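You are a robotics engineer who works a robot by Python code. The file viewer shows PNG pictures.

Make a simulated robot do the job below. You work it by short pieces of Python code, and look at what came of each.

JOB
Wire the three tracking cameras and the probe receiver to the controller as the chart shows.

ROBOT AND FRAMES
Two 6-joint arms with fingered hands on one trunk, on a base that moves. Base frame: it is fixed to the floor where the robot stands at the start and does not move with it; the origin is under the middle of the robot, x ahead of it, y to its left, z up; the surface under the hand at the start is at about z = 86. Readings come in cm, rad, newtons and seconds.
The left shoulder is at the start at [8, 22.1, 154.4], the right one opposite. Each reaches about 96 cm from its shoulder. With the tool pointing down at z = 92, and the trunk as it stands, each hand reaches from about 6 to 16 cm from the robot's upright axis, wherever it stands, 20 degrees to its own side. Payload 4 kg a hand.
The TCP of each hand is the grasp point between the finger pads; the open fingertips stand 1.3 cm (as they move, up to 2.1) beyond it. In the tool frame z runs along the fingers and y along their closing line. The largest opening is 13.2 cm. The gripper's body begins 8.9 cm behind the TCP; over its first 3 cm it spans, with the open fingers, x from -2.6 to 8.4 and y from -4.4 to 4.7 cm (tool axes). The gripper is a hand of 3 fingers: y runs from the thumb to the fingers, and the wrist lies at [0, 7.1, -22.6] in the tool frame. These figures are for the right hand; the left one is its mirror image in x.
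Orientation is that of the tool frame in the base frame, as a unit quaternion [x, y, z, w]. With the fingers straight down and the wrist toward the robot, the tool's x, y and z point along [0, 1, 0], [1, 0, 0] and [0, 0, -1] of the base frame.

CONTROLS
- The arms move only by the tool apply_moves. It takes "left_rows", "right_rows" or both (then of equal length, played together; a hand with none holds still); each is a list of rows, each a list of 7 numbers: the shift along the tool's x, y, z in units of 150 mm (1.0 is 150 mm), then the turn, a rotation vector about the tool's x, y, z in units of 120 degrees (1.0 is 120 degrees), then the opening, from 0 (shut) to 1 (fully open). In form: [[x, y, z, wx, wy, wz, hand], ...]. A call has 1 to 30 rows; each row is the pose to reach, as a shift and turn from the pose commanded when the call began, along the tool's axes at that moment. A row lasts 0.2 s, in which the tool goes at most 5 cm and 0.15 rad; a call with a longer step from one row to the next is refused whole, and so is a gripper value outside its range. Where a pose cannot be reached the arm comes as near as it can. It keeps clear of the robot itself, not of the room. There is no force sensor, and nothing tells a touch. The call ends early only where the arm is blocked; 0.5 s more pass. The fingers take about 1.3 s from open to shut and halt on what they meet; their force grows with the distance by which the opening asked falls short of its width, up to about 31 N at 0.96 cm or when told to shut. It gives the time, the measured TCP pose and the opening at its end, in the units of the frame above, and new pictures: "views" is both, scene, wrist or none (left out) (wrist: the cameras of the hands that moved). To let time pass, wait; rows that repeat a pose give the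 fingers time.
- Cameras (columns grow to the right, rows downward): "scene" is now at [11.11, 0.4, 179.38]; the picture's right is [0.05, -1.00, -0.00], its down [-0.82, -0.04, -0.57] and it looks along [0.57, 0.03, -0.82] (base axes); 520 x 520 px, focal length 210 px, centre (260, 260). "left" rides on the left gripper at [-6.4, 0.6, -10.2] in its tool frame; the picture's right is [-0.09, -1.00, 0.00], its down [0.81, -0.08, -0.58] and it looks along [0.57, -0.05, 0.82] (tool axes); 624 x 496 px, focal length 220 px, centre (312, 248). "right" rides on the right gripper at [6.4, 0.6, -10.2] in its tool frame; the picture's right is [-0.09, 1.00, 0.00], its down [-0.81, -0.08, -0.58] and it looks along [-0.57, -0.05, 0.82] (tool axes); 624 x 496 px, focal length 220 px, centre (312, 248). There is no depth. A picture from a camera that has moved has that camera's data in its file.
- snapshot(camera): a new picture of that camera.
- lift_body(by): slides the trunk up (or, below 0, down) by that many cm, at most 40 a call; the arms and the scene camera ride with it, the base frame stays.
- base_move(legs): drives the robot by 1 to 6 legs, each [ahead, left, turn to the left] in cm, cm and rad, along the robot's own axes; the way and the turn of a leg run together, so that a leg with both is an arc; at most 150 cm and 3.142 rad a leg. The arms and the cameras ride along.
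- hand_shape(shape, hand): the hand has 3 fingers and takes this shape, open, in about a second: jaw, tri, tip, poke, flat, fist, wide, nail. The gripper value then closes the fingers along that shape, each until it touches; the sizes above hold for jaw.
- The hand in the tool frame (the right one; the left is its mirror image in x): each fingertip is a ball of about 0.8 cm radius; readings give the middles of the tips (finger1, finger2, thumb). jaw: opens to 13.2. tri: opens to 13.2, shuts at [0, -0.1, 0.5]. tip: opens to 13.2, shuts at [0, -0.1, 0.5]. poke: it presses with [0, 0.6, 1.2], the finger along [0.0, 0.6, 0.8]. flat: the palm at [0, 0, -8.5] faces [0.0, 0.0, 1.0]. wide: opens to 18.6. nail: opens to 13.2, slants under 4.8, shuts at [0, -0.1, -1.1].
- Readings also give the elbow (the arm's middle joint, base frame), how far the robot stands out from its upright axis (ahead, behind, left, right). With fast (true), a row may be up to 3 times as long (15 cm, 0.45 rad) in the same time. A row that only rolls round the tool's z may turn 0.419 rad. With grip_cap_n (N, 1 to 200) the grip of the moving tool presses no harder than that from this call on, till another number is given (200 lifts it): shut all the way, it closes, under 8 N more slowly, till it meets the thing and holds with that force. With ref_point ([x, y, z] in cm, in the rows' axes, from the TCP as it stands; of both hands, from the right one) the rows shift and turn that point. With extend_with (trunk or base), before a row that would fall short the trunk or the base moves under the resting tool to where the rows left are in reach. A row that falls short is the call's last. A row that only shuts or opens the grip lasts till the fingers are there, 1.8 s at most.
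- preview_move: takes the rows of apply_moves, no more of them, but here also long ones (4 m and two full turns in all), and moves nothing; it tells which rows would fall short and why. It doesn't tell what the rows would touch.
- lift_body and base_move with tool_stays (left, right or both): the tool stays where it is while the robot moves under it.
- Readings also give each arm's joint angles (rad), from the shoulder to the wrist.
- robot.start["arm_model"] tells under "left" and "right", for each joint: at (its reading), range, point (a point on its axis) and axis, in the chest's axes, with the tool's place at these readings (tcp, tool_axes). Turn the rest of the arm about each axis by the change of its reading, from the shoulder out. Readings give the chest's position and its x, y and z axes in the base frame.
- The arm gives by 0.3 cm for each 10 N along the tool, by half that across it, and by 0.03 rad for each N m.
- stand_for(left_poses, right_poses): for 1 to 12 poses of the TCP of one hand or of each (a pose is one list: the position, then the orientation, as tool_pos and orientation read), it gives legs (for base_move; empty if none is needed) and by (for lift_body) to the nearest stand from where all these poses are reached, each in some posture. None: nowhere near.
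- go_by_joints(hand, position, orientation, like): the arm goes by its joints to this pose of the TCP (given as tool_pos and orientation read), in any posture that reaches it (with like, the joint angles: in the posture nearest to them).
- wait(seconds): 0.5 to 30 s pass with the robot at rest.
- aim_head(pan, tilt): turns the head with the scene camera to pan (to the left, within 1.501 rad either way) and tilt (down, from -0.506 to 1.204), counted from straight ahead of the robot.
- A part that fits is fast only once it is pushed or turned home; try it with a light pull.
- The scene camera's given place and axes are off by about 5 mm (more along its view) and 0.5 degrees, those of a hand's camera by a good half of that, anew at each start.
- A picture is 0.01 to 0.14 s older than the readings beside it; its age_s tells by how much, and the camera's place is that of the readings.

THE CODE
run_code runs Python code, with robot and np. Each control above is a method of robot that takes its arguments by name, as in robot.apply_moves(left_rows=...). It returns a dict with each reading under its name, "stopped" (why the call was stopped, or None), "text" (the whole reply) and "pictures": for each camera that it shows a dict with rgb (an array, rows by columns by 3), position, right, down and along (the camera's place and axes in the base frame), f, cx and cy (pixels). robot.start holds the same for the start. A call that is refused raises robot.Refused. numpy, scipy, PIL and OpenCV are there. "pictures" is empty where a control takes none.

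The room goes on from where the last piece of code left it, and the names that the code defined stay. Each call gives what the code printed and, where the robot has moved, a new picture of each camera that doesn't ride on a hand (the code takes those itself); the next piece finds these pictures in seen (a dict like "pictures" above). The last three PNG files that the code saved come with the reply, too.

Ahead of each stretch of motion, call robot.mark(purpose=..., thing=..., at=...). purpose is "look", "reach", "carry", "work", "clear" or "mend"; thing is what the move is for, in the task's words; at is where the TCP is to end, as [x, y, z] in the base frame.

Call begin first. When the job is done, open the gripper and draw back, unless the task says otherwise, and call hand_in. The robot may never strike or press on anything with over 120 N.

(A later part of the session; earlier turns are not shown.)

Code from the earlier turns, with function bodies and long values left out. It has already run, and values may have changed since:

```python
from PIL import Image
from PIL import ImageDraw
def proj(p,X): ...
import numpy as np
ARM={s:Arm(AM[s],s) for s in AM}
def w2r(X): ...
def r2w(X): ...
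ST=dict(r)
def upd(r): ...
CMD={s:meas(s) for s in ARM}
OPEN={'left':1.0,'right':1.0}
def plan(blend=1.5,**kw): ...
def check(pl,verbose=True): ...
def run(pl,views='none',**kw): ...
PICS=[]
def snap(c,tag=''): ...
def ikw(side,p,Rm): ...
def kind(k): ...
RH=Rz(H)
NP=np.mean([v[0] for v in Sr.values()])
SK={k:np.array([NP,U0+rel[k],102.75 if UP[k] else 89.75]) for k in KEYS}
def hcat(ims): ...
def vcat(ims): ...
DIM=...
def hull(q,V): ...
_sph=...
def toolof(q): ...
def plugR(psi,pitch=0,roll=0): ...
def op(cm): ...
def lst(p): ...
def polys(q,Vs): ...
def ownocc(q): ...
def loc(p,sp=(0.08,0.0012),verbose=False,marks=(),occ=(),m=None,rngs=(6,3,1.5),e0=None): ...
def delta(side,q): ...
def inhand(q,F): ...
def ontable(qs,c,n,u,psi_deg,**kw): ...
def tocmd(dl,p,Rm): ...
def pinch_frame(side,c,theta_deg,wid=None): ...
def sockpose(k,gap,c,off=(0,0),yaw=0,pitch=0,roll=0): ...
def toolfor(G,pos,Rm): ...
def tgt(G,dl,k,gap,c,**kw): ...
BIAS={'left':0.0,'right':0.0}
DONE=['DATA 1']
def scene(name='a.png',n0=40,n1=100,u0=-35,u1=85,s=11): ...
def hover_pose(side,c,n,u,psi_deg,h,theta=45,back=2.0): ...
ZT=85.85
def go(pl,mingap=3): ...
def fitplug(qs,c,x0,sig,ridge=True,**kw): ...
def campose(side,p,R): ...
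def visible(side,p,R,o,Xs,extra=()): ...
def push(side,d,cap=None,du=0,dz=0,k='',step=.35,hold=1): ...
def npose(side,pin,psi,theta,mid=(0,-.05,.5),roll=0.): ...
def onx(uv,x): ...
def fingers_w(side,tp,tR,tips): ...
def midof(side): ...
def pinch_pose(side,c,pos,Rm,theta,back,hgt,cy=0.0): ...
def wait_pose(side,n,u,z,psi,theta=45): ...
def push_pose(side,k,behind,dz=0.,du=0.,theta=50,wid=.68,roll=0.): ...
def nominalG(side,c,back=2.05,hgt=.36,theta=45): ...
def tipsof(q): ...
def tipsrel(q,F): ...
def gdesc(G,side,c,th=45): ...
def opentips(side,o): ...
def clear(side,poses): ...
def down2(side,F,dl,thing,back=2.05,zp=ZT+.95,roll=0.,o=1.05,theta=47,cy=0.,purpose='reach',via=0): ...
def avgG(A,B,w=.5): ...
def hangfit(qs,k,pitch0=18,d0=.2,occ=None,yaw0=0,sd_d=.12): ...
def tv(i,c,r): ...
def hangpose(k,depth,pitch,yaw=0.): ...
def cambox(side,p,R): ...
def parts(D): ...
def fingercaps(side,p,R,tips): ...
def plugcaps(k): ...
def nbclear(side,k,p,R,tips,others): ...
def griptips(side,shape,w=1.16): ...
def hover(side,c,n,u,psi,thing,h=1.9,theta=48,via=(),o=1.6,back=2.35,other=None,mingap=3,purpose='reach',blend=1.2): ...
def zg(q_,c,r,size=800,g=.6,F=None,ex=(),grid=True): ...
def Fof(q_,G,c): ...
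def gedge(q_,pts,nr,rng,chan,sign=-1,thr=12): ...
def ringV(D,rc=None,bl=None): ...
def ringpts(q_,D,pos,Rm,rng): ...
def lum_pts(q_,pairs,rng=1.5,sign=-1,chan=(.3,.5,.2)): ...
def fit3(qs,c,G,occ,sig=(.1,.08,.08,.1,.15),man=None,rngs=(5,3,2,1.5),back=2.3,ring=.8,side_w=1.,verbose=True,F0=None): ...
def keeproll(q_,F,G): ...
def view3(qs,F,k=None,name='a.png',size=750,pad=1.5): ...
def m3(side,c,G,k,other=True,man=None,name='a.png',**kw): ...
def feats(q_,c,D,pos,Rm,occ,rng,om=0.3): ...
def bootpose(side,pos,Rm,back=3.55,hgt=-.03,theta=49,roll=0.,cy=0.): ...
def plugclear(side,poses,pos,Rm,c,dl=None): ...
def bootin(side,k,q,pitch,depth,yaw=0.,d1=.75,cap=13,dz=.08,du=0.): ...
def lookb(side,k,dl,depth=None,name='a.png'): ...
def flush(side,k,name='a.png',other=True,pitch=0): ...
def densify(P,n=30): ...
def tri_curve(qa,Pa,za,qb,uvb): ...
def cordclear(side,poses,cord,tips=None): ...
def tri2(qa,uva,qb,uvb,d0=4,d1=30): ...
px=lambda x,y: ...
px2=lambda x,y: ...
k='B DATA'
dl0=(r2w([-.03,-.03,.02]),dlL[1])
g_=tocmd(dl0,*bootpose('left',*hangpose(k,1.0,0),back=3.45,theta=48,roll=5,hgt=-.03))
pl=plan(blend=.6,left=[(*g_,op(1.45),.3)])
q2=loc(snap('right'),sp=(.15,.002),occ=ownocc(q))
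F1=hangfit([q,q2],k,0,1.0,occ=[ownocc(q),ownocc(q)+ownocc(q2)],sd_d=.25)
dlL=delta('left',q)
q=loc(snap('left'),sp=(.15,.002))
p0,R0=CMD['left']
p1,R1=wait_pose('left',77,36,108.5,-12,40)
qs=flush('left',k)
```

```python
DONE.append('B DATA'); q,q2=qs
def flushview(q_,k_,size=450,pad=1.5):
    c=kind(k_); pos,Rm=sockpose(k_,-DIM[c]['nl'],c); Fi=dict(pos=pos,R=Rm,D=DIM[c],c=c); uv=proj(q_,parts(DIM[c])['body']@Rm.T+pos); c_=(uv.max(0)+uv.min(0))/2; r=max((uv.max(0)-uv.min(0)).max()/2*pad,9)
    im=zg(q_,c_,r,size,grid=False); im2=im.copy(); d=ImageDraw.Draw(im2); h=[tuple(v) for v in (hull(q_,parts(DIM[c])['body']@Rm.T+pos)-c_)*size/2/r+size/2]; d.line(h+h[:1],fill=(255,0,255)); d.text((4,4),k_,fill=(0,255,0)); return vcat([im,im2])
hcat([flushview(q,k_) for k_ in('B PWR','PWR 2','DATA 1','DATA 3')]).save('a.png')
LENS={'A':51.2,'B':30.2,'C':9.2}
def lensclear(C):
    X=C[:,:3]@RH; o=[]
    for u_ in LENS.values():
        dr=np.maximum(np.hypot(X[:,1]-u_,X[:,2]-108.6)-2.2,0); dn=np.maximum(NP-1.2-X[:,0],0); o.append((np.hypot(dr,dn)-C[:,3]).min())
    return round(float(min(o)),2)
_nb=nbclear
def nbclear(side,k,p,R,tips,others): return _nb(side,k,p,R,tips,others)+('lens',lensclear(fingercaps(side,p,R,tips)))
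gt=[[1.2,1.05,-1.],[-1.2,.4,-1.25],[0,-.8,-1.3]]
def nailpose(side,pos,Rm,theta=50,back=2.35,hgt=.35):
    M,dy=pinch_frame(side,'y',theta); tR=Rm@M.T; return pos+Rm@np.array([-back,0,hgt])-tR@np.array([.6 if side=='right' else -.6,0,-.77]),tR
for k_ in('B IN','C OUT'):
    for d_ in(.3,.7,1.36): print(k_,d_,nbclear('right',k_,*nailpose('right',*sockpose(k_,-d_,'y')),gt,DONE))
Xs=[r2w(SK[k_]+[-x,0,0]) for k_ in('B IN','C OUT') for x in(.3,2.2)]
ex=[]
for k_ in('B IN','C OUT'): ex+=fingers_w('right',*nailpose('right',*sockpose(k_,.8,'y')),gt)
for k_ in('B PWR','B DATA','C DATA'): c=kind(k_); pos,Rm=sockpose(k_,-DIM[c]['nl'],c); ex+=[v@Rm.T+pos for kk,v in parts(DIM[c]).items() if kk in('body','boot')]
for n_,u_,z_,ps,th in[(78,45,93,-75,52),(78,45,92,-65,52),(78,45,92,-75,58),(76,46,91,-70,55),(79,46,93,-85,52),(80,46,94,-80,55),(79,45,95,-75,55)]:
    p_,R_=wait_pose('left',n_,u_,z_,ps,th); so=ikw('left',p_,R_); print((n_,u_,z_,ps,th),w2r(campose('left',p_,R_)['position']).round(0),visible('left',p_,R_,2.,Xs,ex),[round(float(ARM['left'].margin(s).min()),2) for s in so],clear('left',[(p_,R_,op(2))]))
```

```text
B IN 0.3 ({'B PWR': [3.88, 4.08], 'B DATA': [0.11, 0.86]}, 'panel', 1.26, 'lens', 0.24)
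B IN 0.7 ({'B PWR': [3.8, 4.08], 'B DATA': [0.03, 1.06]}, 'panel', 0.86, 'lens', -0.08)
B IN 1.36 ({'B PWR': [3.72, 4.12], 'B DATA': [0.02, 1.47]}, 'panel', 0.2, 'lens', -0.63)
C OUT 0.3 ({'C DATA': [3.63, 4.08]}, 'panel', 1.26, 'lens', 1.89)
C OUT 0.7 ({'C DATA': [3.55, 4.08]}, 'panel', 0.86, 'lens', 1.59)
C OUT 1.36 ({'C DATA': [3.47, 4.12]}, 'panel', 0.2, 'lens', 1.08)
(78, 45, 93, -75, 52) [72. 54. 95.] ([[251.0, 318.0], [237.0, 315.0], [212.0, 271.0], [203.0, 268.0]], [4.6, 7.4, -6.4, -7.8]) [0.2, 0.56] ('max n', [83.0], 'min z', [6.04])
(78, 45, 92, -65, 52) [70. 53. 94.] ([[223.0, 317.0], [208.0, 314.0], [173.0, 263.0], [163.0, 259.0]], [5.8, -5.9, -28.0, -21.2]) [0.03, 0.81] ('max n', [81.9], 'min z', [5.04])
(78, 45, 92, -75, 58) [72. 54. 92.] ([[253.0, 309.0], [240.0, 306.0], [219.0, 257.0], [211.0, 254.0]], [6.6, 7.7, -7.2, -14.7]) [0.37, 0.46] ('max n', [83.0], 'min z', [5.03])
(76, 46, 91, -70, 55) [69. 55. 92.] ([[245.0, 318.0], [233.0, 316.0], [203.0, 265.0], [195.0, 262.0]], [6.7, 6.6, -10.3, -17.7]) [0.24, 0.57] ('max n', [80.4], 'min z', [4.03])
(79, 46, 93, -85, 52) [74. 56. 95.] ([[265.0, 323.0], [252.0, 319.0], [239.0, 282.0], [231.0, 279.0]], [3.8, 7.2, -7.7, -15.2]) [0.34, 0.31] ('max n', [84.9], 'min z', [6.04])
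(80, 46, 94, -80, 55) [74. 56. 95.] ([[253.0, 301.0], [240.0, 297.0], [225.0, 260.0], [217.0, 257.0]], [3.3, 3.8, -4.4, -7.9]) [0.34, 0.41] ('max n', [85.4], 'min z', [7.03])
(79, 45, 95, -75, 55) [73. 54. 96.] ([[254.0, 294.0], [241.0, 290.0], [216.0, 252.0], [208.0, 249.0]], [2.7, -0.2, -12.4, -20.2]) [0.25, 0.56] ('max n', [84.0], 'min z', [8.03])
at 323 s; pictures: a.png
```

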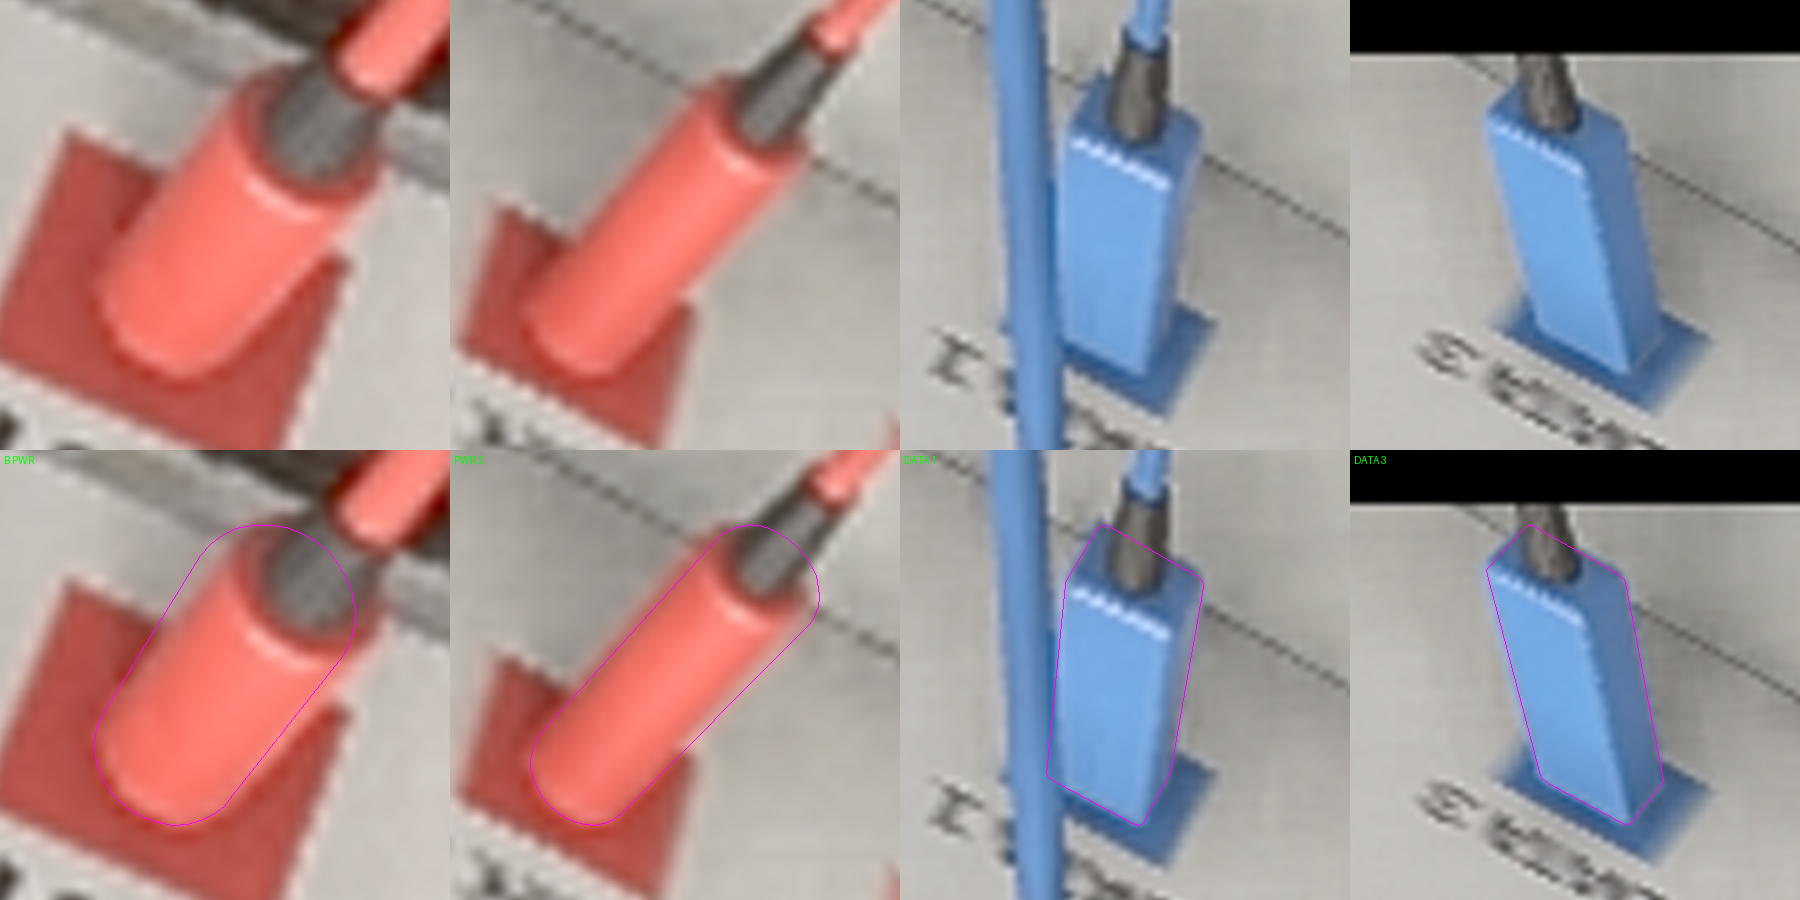

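```python
res=[]
for n_ in(72,75,78,80):
  for u_ in(45,48):
    for z_ in(91,93,95):
      for ps in(-70,-80,-90,-98):
        for th in(48,56,64):
            p_,R_=wait_pose('left',n_,u_,z_,ps,th); so=[s for s in ikw('left',p_,R_) if s[5]<0]
            if not so or ARM['left'].margin(so[0]).min()<.1: continue
            c_=clear('left',[(p_,R_,op(2))])
            if c_[1][0]>85.2 or cambox('left',p_,R_)[:,2].min()<ZT+1.5: continue
            v=visible('left',p_,R_,2.,Xs,ex); res.append((min(v[1]),(n_,u_,z_,ps,th),v,round(float(ARM['left'].margin(so[0]).min()),2)))
res.sort(key=lambda r:-r[0])
for r_ in res[:6]: print(r_)
for ro in(0,10,20): print(ro,nbclear('right','B IN',*nailpose('right',*sockpose('B IN',-.6,'y',roll=np.radians(ro))),gt,DONE))
print(w2r(CMD['right'][0]+CMD['right'][1]@np.array([0,-8.4,0])).round(1),w2r(CMD['right'][0]+CMD['right'][1]@np.array([0,8.4,0])).round(1))
```

```text
(4.4, (72, 45, 91, -80, 48), ([[290.0, 358.0], [279.0, 356.0], [242.0, 307.0], [235.0, 304.0]], [5.8, 4.9, 4.5, 4.4]), 0.44)
(4.2, (72, 45, 91, -90, 48), ([[316.0, 371.0], [304.0, 368.0], [273.0, 319.0], [265.0, 317.0]], [5.7, 5.7, 4.2, 4.4]), 0.23)
(4.2, (72, 45, 91, -90, 56), ([[318.0, 349.0], [307.0, 345.0], [282.0, 295.0], [275.0, 292.0]], [6.5, 5.7, 4.8, 4.2]), 0.16)
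(4.2, (78, 45, 91, -90, 48), ([[276.0, 360.0], [262.0, 356.0], [249.0, 311.0], [242.0, 308.0]], [6.1, 9.0, 4.2, 5.5]), 0.24)
(4.1, (75, 45, 91, -90, 48), ([[296.0, 366.0], [284.0, 362.0], [261.0, 315.0], [254.0, 312.0]], [5.9, 7.2, 4.1, 4.9]), 0.24)
(3.9, (75, 45, 91, -90, 56), ([[300.0, 343.0], [288.0, 339.0], [271.0, 290.0], [264.0, 288.0]], [6.7, 7.1, 4.8, 3.9]), 0.16)
0 ({'B PWR': [3.82, 4.08], 'B DATA': [0.05, 1.01]}, 'panel', 0.96, 'lens', -0.0)
10 ({'B PWR': [4.38, 4.84], 'B DATA': [0.64, 1.52]}, 'panel', 0.96, 'lens', 0.02)
20 ({'B PWR': [4.91, 5.4], 'B DATA': [1.15, 1.99]}, 'panel', 0.96, 'lens', 0.19)
[72.7  3.4 92.8] [59.6 11.8 99. ]
at 323 s; pictures: none, as the robot has not moved
```

```python
Fy=ontable([q2],'y',62.2,38.2,90)
pL,RL=wait_pose('left',78,46,91.5,-88,48); print(visible('left',pL,RL,2.,Xs,ex))
robot.mark(purpose='reach',thing='yellow sync plug for B IN',at=lst(hover_pose('right','y',62.2,38.2,85,1.9,theta=50,back=2.35)[0]))
upd(robot.hand_shape(shape='nail',hand='right')); OPEN['right']=1.
Fy,dlR,q=hover('right','y',*Fy['x'][:2],85,'yellow sync plug for B IN',theta=50,o=1.5,via=[(*wait_pose('right',57,15,96,80,48),op(6),1.),(*wait_pose('right',56.5,33,93,85,50),op(1.8),1.)],other={'left':[(*wait_pose('left',74,46,104,-48,45),op(2.),1.),(pL,RL,op(2.),.9)]})
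```

```text
y mid [62.26 38.08 86.35] ypr [91. -0. -0.] sd [0.03 0.18 0.01] [1.6 0.3 0.1] n [21] rms 0.12 bias [-0.1   0.33] bw 0.74
([[271.0, 351.0], [257.0, 347.0], [244.0, 305.0], [236.0, 303.0]], [4.9, 8.1, 3.6, 5.2])
('max n', [73.6, 64.7, 63.0, 66.0], 'min z', [7.08, 8.27, 6.89, 4.01])
right rows 12 min margin [1.26 0.69 0.47 2.26 0.93 0.42] max step 0.19 end q [-0.6  -0.12  0.    1.6  -0.14 -0.73 -1.56]
left rows 12 min margin [1.46 1.07 0.5  2.17 0.2  0.26] max step 0.21 end q [ 0.22  0.19  0.    1.35  0.58 -0.99 -2.74]
arm gap 11.9
right t 327.1 rig [62.77 38.3  88.54] err [0.18 0.24 0.16] rot [ 0.13 -0.16  0.26] open 1.51
left t 327.1 rig [78.1  45.   91.46] err [-0.24 -0.09  0.07] rot [ 0.07 -0.13  0.32] open 1.96
loc right 243 6 pts 171 e [ 0.18  0.22 -0.  ] [ 0.1  -0.06 -0.06] sd [0.048 0.047 0.056] bias -0.05 rms 0.22
true-cmd [ 0.34  0.15 -0.05]
y mid [62.3  38.22 86.35] ypr [89.2 -0.4 -0. ] sd [0.02 0.04 0.01] [0.3 0.2 0.1] n [126] rms 0.39 bias [-0.1  0.3] bw 0.75
[[-1.97, 1.4, 2.18], [-0.86, 0.08, 3.92], [-2.85, -1.94, 1.89]]
at 327 s; pictures: scene, a.png
```

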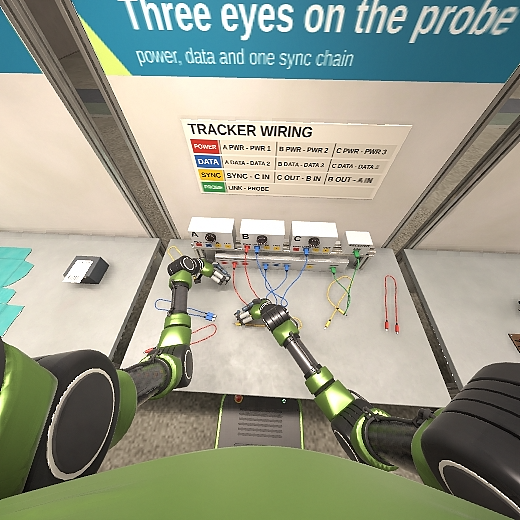

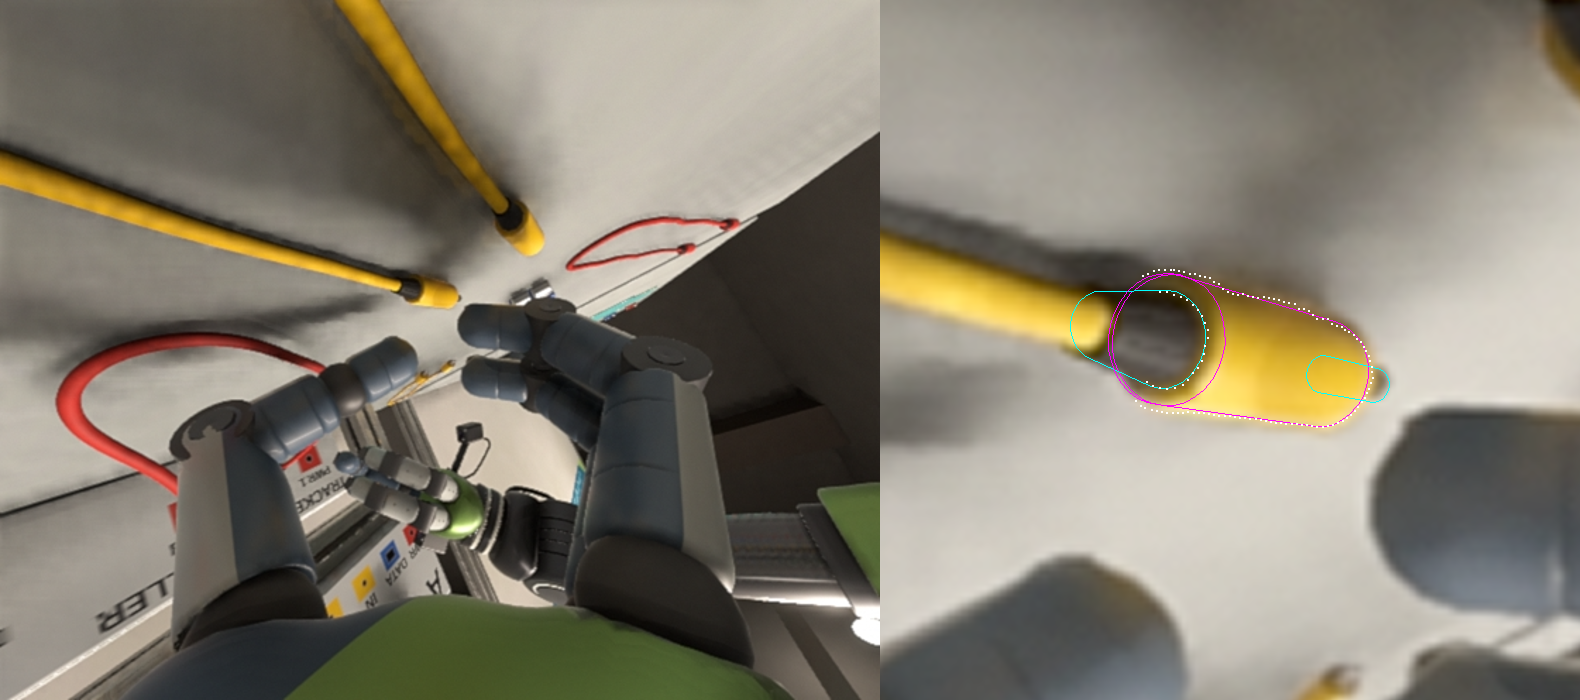

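```python
for i,x0 in((198,[62.3,38.2,89.2]),(160,[62.3,38.2,89.2]),(243,[62.3,38.2,89.2]),(243,[58.2,38.2,90])):
    q_=q if i==243 else loc(PICS[i],sp=(.15,.002))
    try: fitplug([q_],'y',[x0[0],x0[1],ZT+.51,np.radians(x0[2]),0,0],[1,1,.01,.3,.005,.001],occ=[ownocc(q_)],sb=.02,dims=[.3,.1,.1],ridge=False)
    except Exception as e_: print(e_)
print(BIAS)
im=zg(q,[312,248],60,900); d=ImageDraw.Draw(im); tp,tR=toolof(q)
for t_ in tipsof(q): h=[tuple(v) for v in (hull(q,(t_+.86*_sph)@tR.T+tp)-[312,248])*450/60+450]; d.line(h+h[:1],fill=(255,0,255))
im.save('a.png'); print(ST['right_fingertips'])
```

```text
y mid [62.23 38.26 86.36] ypr [89.9  0.   0. ] sd [0.01 0.15 0.01] [0.3 0.3 0.1] n [32] rms 0.19 bias [-0.1  0. ] bw 0.74 dims 2.9 1.06 1.06
y mid [62.31 38.25 86.36] ypr [85.9  0.  -0. ] sd [0.01 0.15 0.01] [0.5 0.3 0.1] n [58] rms 0.44 bias [-0.1  0. ] bw 0.74 dims 2.9 1.08 1.08
y mid [62.29 38.19 86.36] ypr [89.7 -0.2 -0. ] sd [0.01 0.03 0.01] [0.4 0.3 0.1] n [129] rms 0.37 bias [-0.1 -0. ] bw 0.74 dims 2.83 1.05 1.05
y mid [58.32 38.11 86.36] ypr [89.9 -0.3  0. ] sd [0.   0.03 0.01] [0.1 0.3 0.1] n [135] rms 0.25 bias [-0.1 -0. ] bw 0.75 dims 2.92 1.04 1.04
{'left': -0.1, 'right': 0.0}
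[[1.2, 1.52, -1.01], [-1.25, 1.49, -1.14], [0.05, -1.7, -1.28]]
at 327 s; pictures: a.png
```

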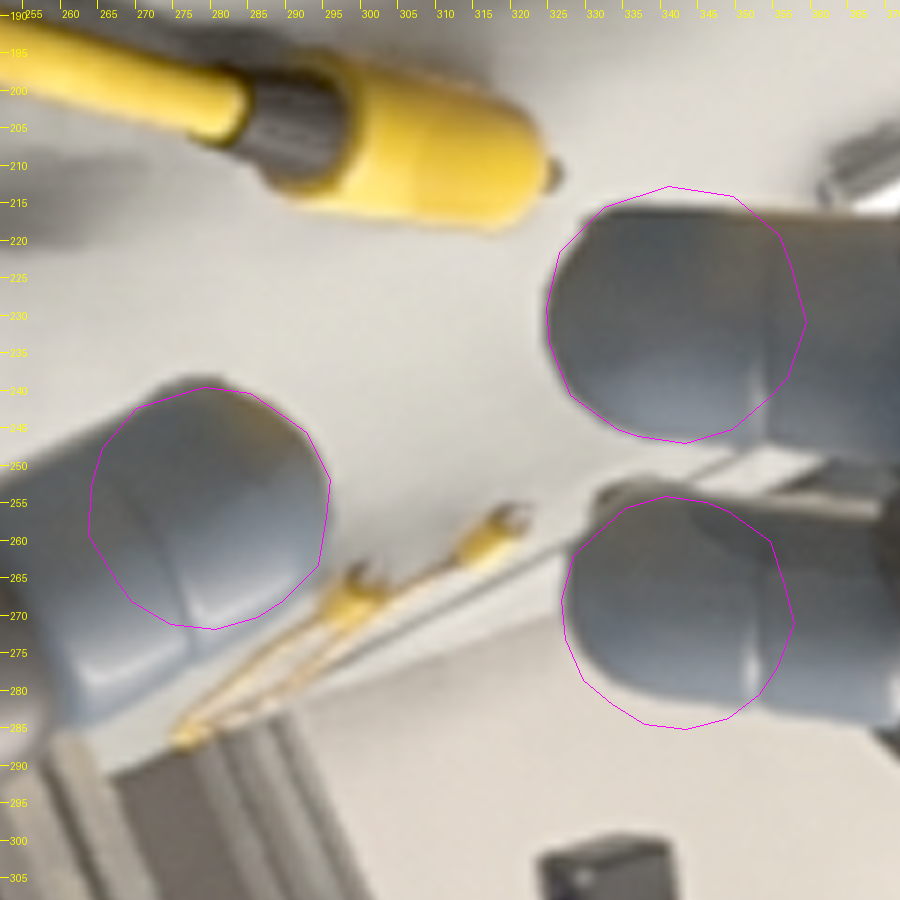

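```python
DIM['y'].update(w=1.05,h=1.05,L=2.88,rc=.17,bl2=.95)
def down2(side,F,dl,thing,back=2.3,zp=ZT+.64,roll=0.,o=.9,theta=50,cy=0.,purpose='reach',via=0,pre=5):
    c=F['c']; sx=1 if side=='right' else -1; pin=F['pos']-F['R'][:,0]*back; pin[2]=zp
    gp,gR=tocmd(dl,*pinch_pose(side,c,pin,plugR(F['x'][3]-sx*np.radians(pre),0,-sx*np.radians(roll)),theta,0,0,cy))
    robot.mark(purpose=purpose,thing=thing,at=lst(gp))
    pl=plan(blend=.8,**{side:([(gp+[0,0,via],gR,op(o+.35),.6)] if via else [])+[(gp,gR,op(o),.18)]})
    if not check(pl,False): return None,None
    run(pl); q=loc(snap(side,'pre'),sp=(.15,.002)); F1=ontable([q],c,*F['x'][:2],np.degrees(F['x'][3]))
    print('tips',ST[side+'_fingertips'],'rel plug',tipsrel(q,F1).round(2).tolist(),'true-cmd',w2r(delta(side,q)[0]).round(2),'was',w2r(dl[0]).round(2)); view3([q],F1,pad=2.2); return q,F1
Fy=ontable([q],'y',*Fy['x'][:2],89.5)
dl_=(r2w([.27,.1,-.03]),dlR[1])
q,F1=down2('right',Fy,dl_,'yellow sync plug for B IN',back=2.3,o=.85)
```

```text
y mid [62.27 38.16 86.37] ypr [89.2 -0.4  0. ] sd [0.02 0.04 0.01] [0.3 0.2 0.1] n [130] rms 0.36 bias [-0.1  -0.09] bw 0.74
right t 328.6 rig [62.72 38.25 86.77] err [0.31 0.17 0.34] rot [0.24 0.13 0.22] open 0.83
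y mid [62.17 38.02 86.38] ypr [91.3 -0.1  0. ] sd [0.04 0.07 0.01] [1.5 0.3 0.1] n [66] rms 0.29 bias [-0.1   0.24] bw 0.72
tips [[1.17, 1.18, -1.1], [-1.16, 1.21, -1.21], [-0.07, -1.25, -1.21]] rel plug [[-1.99, 1.15, 0.44], [-0.94, -0.11, 2.1], [-2.51, -1.57, 0.4]] true-cmd [0.38 0.02 0.22] was [ 0.27  0.1  -0.03]
at 329 s; pictures: scene, a.png
```

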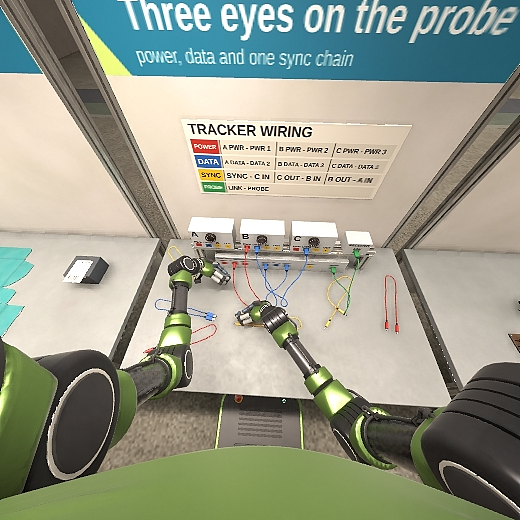

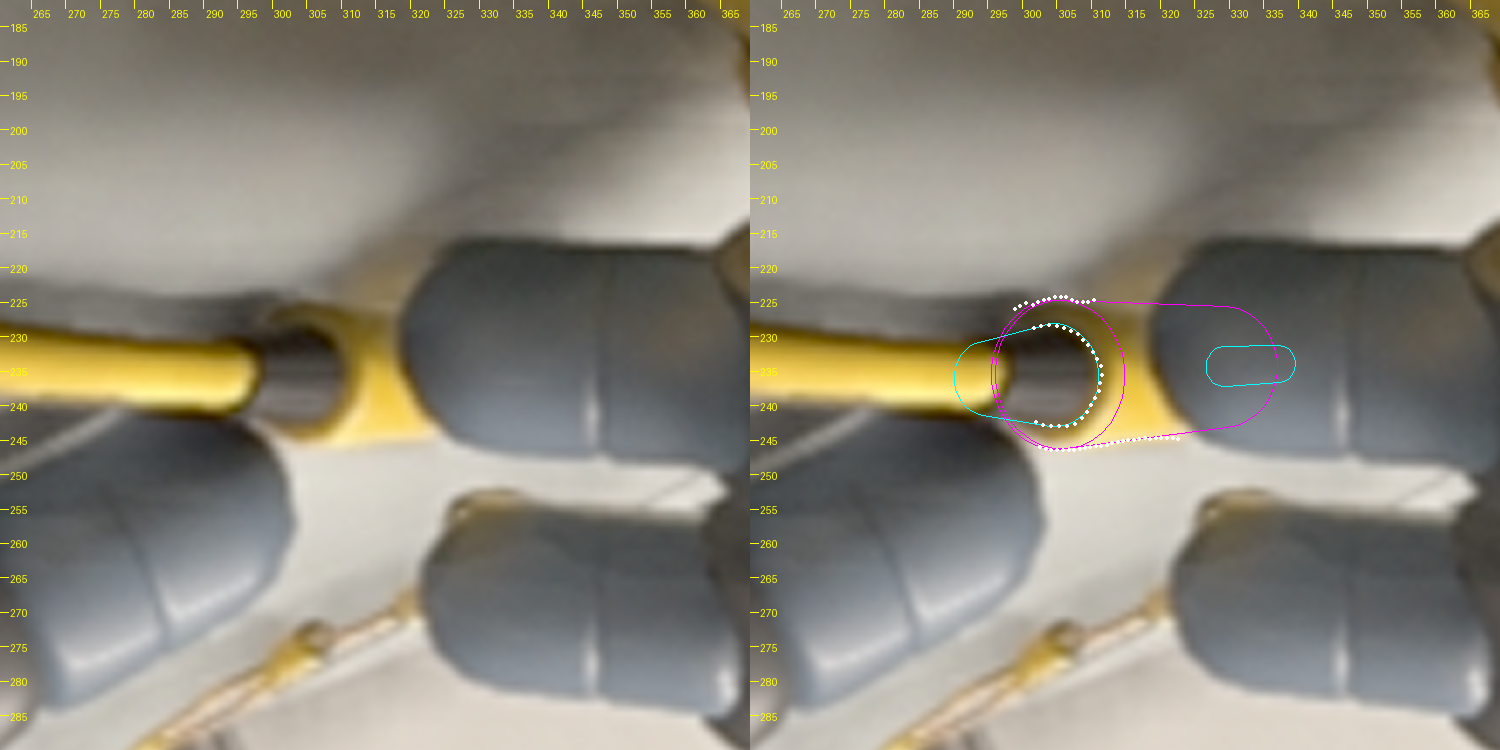

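```python
qL=loc(snap('left'),sp=(.15,.002),verbose=True); c=proj(qL,r2w([63,35,88])[None])[0]; print(c)
im=zg(qL,c,55,900); im2=im.copy(); d=ImageDraw.Draw(im2)
for o_ in polys(qL,ownocc(q)): h=[tuple(v) for v in (o_-c)*450/55+450]; d.line(h+h[:1],fill=(255,0,255))
hcat([im,im2]).save('a.png'); Image.fromarray(q['rgb']).resize((1248,992)).save('b.png')
print([round(float(v[:,2].min()-ZT),2) for v in ownocc(q)], w2r(q['position']))
```

```text
loc left 245 6 pts 162 e [ 0.02 -0.01 -0.14] [-0.04  0.02 -0.03] sd [0.021 0.009 0.022] bias 0.07 rms 0.14
[100.002 112.308]
[0.11, 1.25, 3.73, 1.77, 2.91, 5.39, 0.03, 0.25, 0.88] [57.44  27.302 88.76 ]
at 329 s; pictures: a.png, b.png
```

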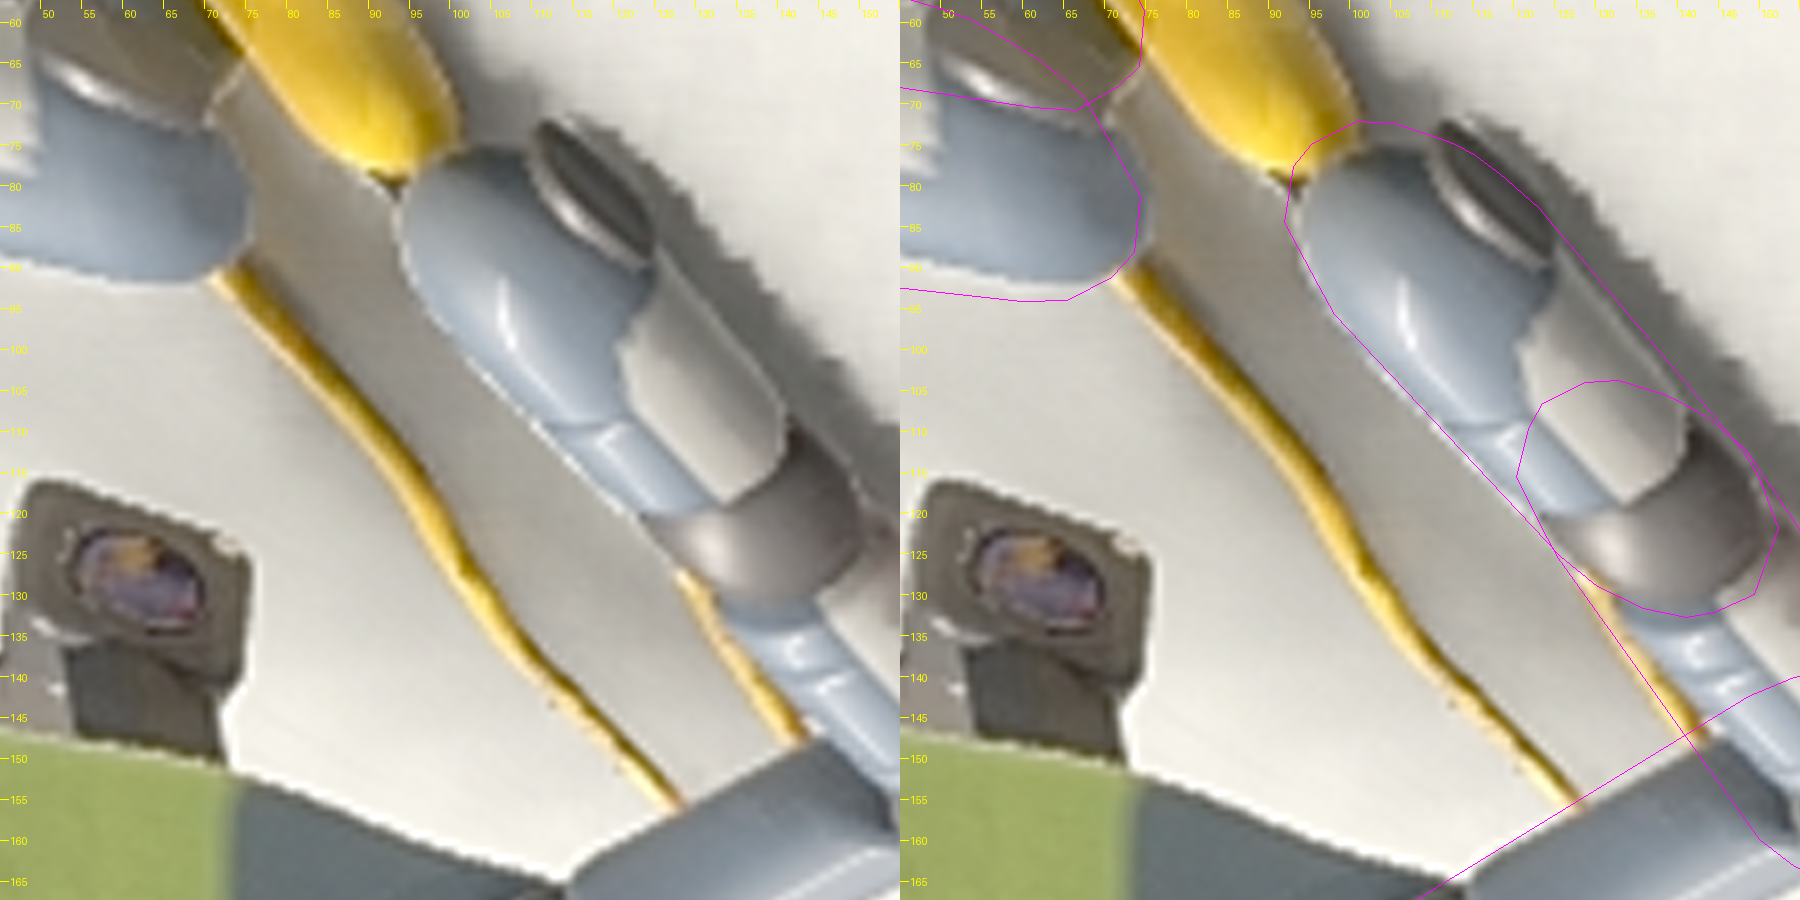

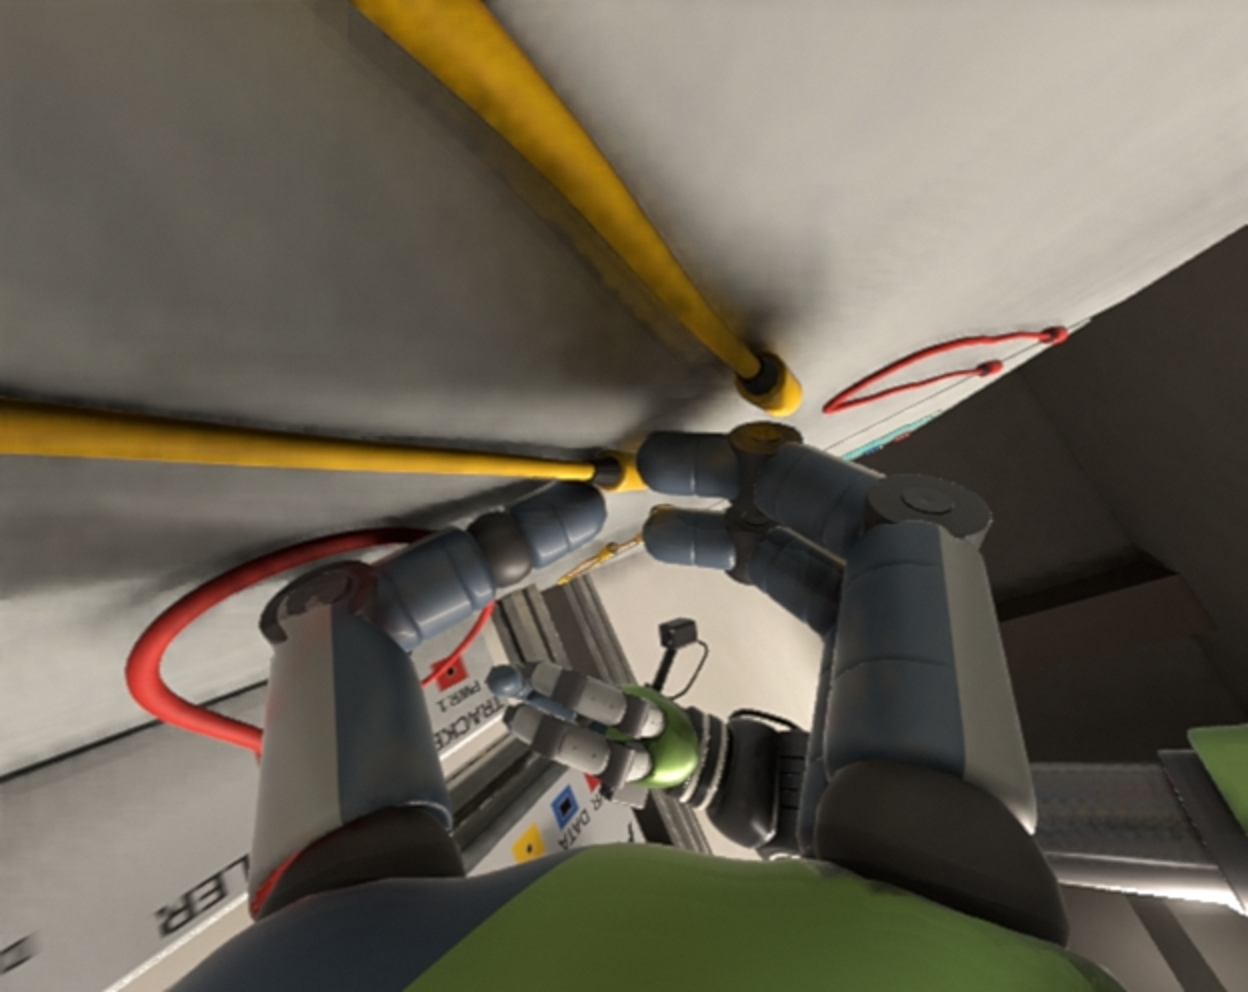

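```python
def grab(side,F,thing,cap=10,extra=0.,h=2.6,other=False):
    p0,R0=CMD[side]; p1=p0+[0,0,-extra]
    run({side:([(p1,R0,OPEN[side])] if extra else [])+[(p1,R0,0.)]},grip_cap_n=cap); qc=loc(snap(side,'closed'),sp=(.15,.002)); c=F['c']
    Fc=fitplug([qc],c,F['x'],[.12,.12,.03,.1,.03,.001],occ=[ownocc(qc)],sb=.1,rngs=(6,3,2,1.5),ridge=False); G=inhand(qc,Fc); print('closed',ST[side+'_fingertips'],tipsrel(qc,Fc).round(2).tolist(),*gdesc(G,side,c)[1:])
    robot.mark(purpose='carry',thing=thing,at=lst(p1+[0,0,h]))
    run({side:[(p1+[0,0,z],R0,0.) for z in (.15,.35,.7,1.3,2.,h)]})
    return m3(side,c,G,None,other=other,sig=(.15,.12,.12,.15,.1),rngs=(8,5,3,2,1.5))
F,GR,dlR,qs=grab('right',F1,'yellow sync plug to B IN',cap=10,extra=.1,other=True)
```

```text
right t 329.8 rig [62.73 38.29 86.73] err [0.32 0.21 0.4 ] rot [0.24 0.13 0.22] open 0.05
y mid [62.33 38.02 86.43] ypr [79.1 -0.3  0. ] sd [0.04 0.08 0.02] [1.5 0.8 0.1] n [51] rms 0.27 bias [-0.1   0.08] bw 0.74
closed [[1.17, 1.18, -1.1], [-1.23, 0.22, -1.05], [0.02, -0.95, -1.2]] [[-2.13, 1.11, 0.36], [-0.95, -0.81, 1.62], [-2.03, -1.35, 0.36]] [ 2.07  0.05 -0.49] yaw,pitch,roll [-5.1 -5.4 -0.8]
right t 332.2 rig [62.66 38.02 88.89] err [ 0.25 -0.06 -0.04] rot [0.24 0.13 0.22] open 0.0
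pivot shift [ 0.28  0.52 -0.13] yaw,pitch [72.4  1.4] tip sd [0.01  0.022 0.018] n [63, 38] rms 0.41
front face from pinch [ 2.57 -0.44 -0.59] yaw,pitch,roll [-11.8  -3.5  -1.3] tips rel [[-2.75, 1.25, 0.41], [-1.51, -0.58, 1.72], [-2.49, -1.09, 0.64]]
true-cmd [ 0.29 -0.06  0.07] tips [[1.19, 1.17, -0.98], [-1.16, 0.16, -1.15], [0.0, -0.8, -1.32]]
at 332 s; pictures: scene, a.png
```

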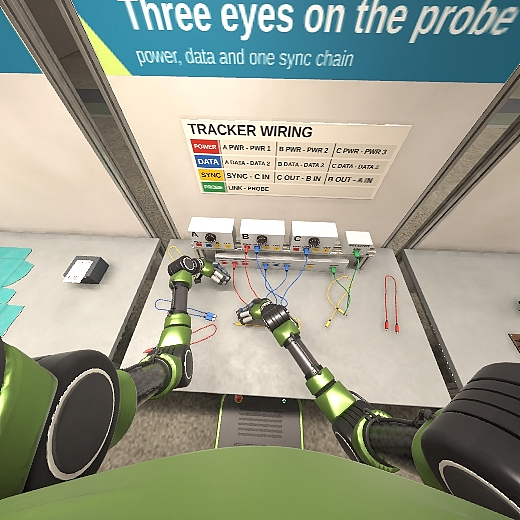

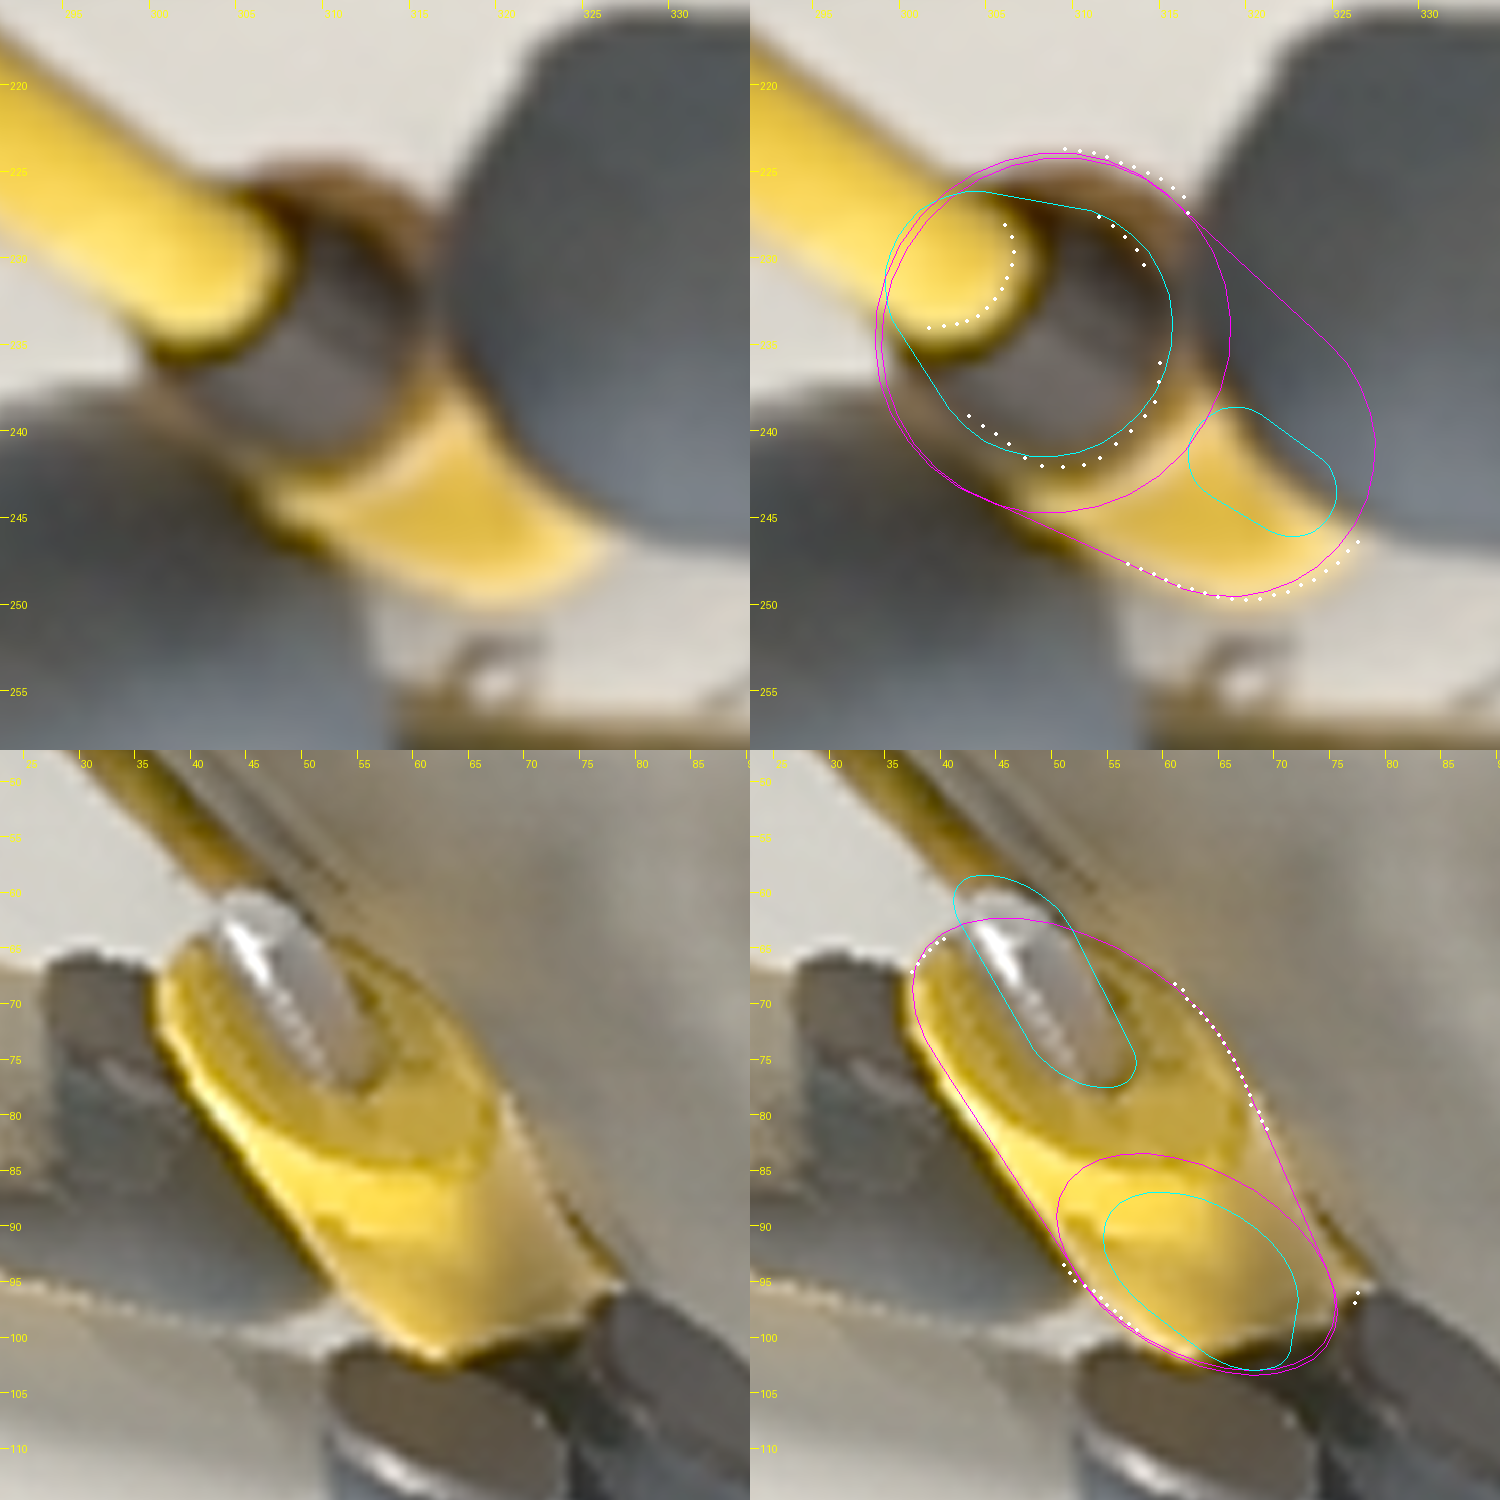

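```python
k='B IN'; qs0=qs
def plugpose(G,dl,n,u,z,psi,pitch=0,roll=0): return tocmd(dl,*toolfor(G,r2w([n,u,z]),plugR(np.radians(psi),np.radians(pitch),np.radians(roll))))
w=[(*plugpose(GR,dlR,63,37,93,55),0.,.5),(*plugpose(GR,dlR,66,33,97,22,0,5),0.,.5)]
robot.mark(purpose='carry',thing='yellow sync plug to B IN',at=lst(tgt(GR,dlR,k,.9,'y')[0]))
r=go(plan(blend=1.5,right=w))
F,GR2,dlR,qs=m3('right','y',GR,None,sig=(.12,.1,.1,.08,.1))
hcat([zg(qs0[0],[312,237],22,700),zg(qs[0],[312,237],22,700)]).save('b.png')
```

```text
right rows 15 min margin [1.05 0.94 0.64 2.22 0.52 1.51] max step 0.1 end q [-0.82 -0.17  0.    1.92 -0.64 -1.49 -0.54]
arm gap 12.1
right t 335.8 rig [64.37 32.46 97.34] err [0.11 0.27 0.11] rot [-0.13 -0.07  0.07] open 0.0
pivot shift [-0.06 -0.   -0.02] yaw,pitch [23.9  2.7] tip sd [0.018 0.034 0.02 ] n [60, 46] rms 0.39
front face from pinch [ 2.54 -0.32 -0.51] yaw,pitch,roll [-9.4 -1.1 -1.3] tips rel [[-2.62, 1.2, 0.54], [-1.41, -0.76, 1.65], [-2.45, -1.15, 0.58]]
true-cmd [0.19 0.18 0.16] tips [[1.19, 1.17, -0.98], [-1.16, 0.16, -1.15], [0.0, -0.8, -1.32]]
at 336 s; pictures: scene, a.png, b.png
```

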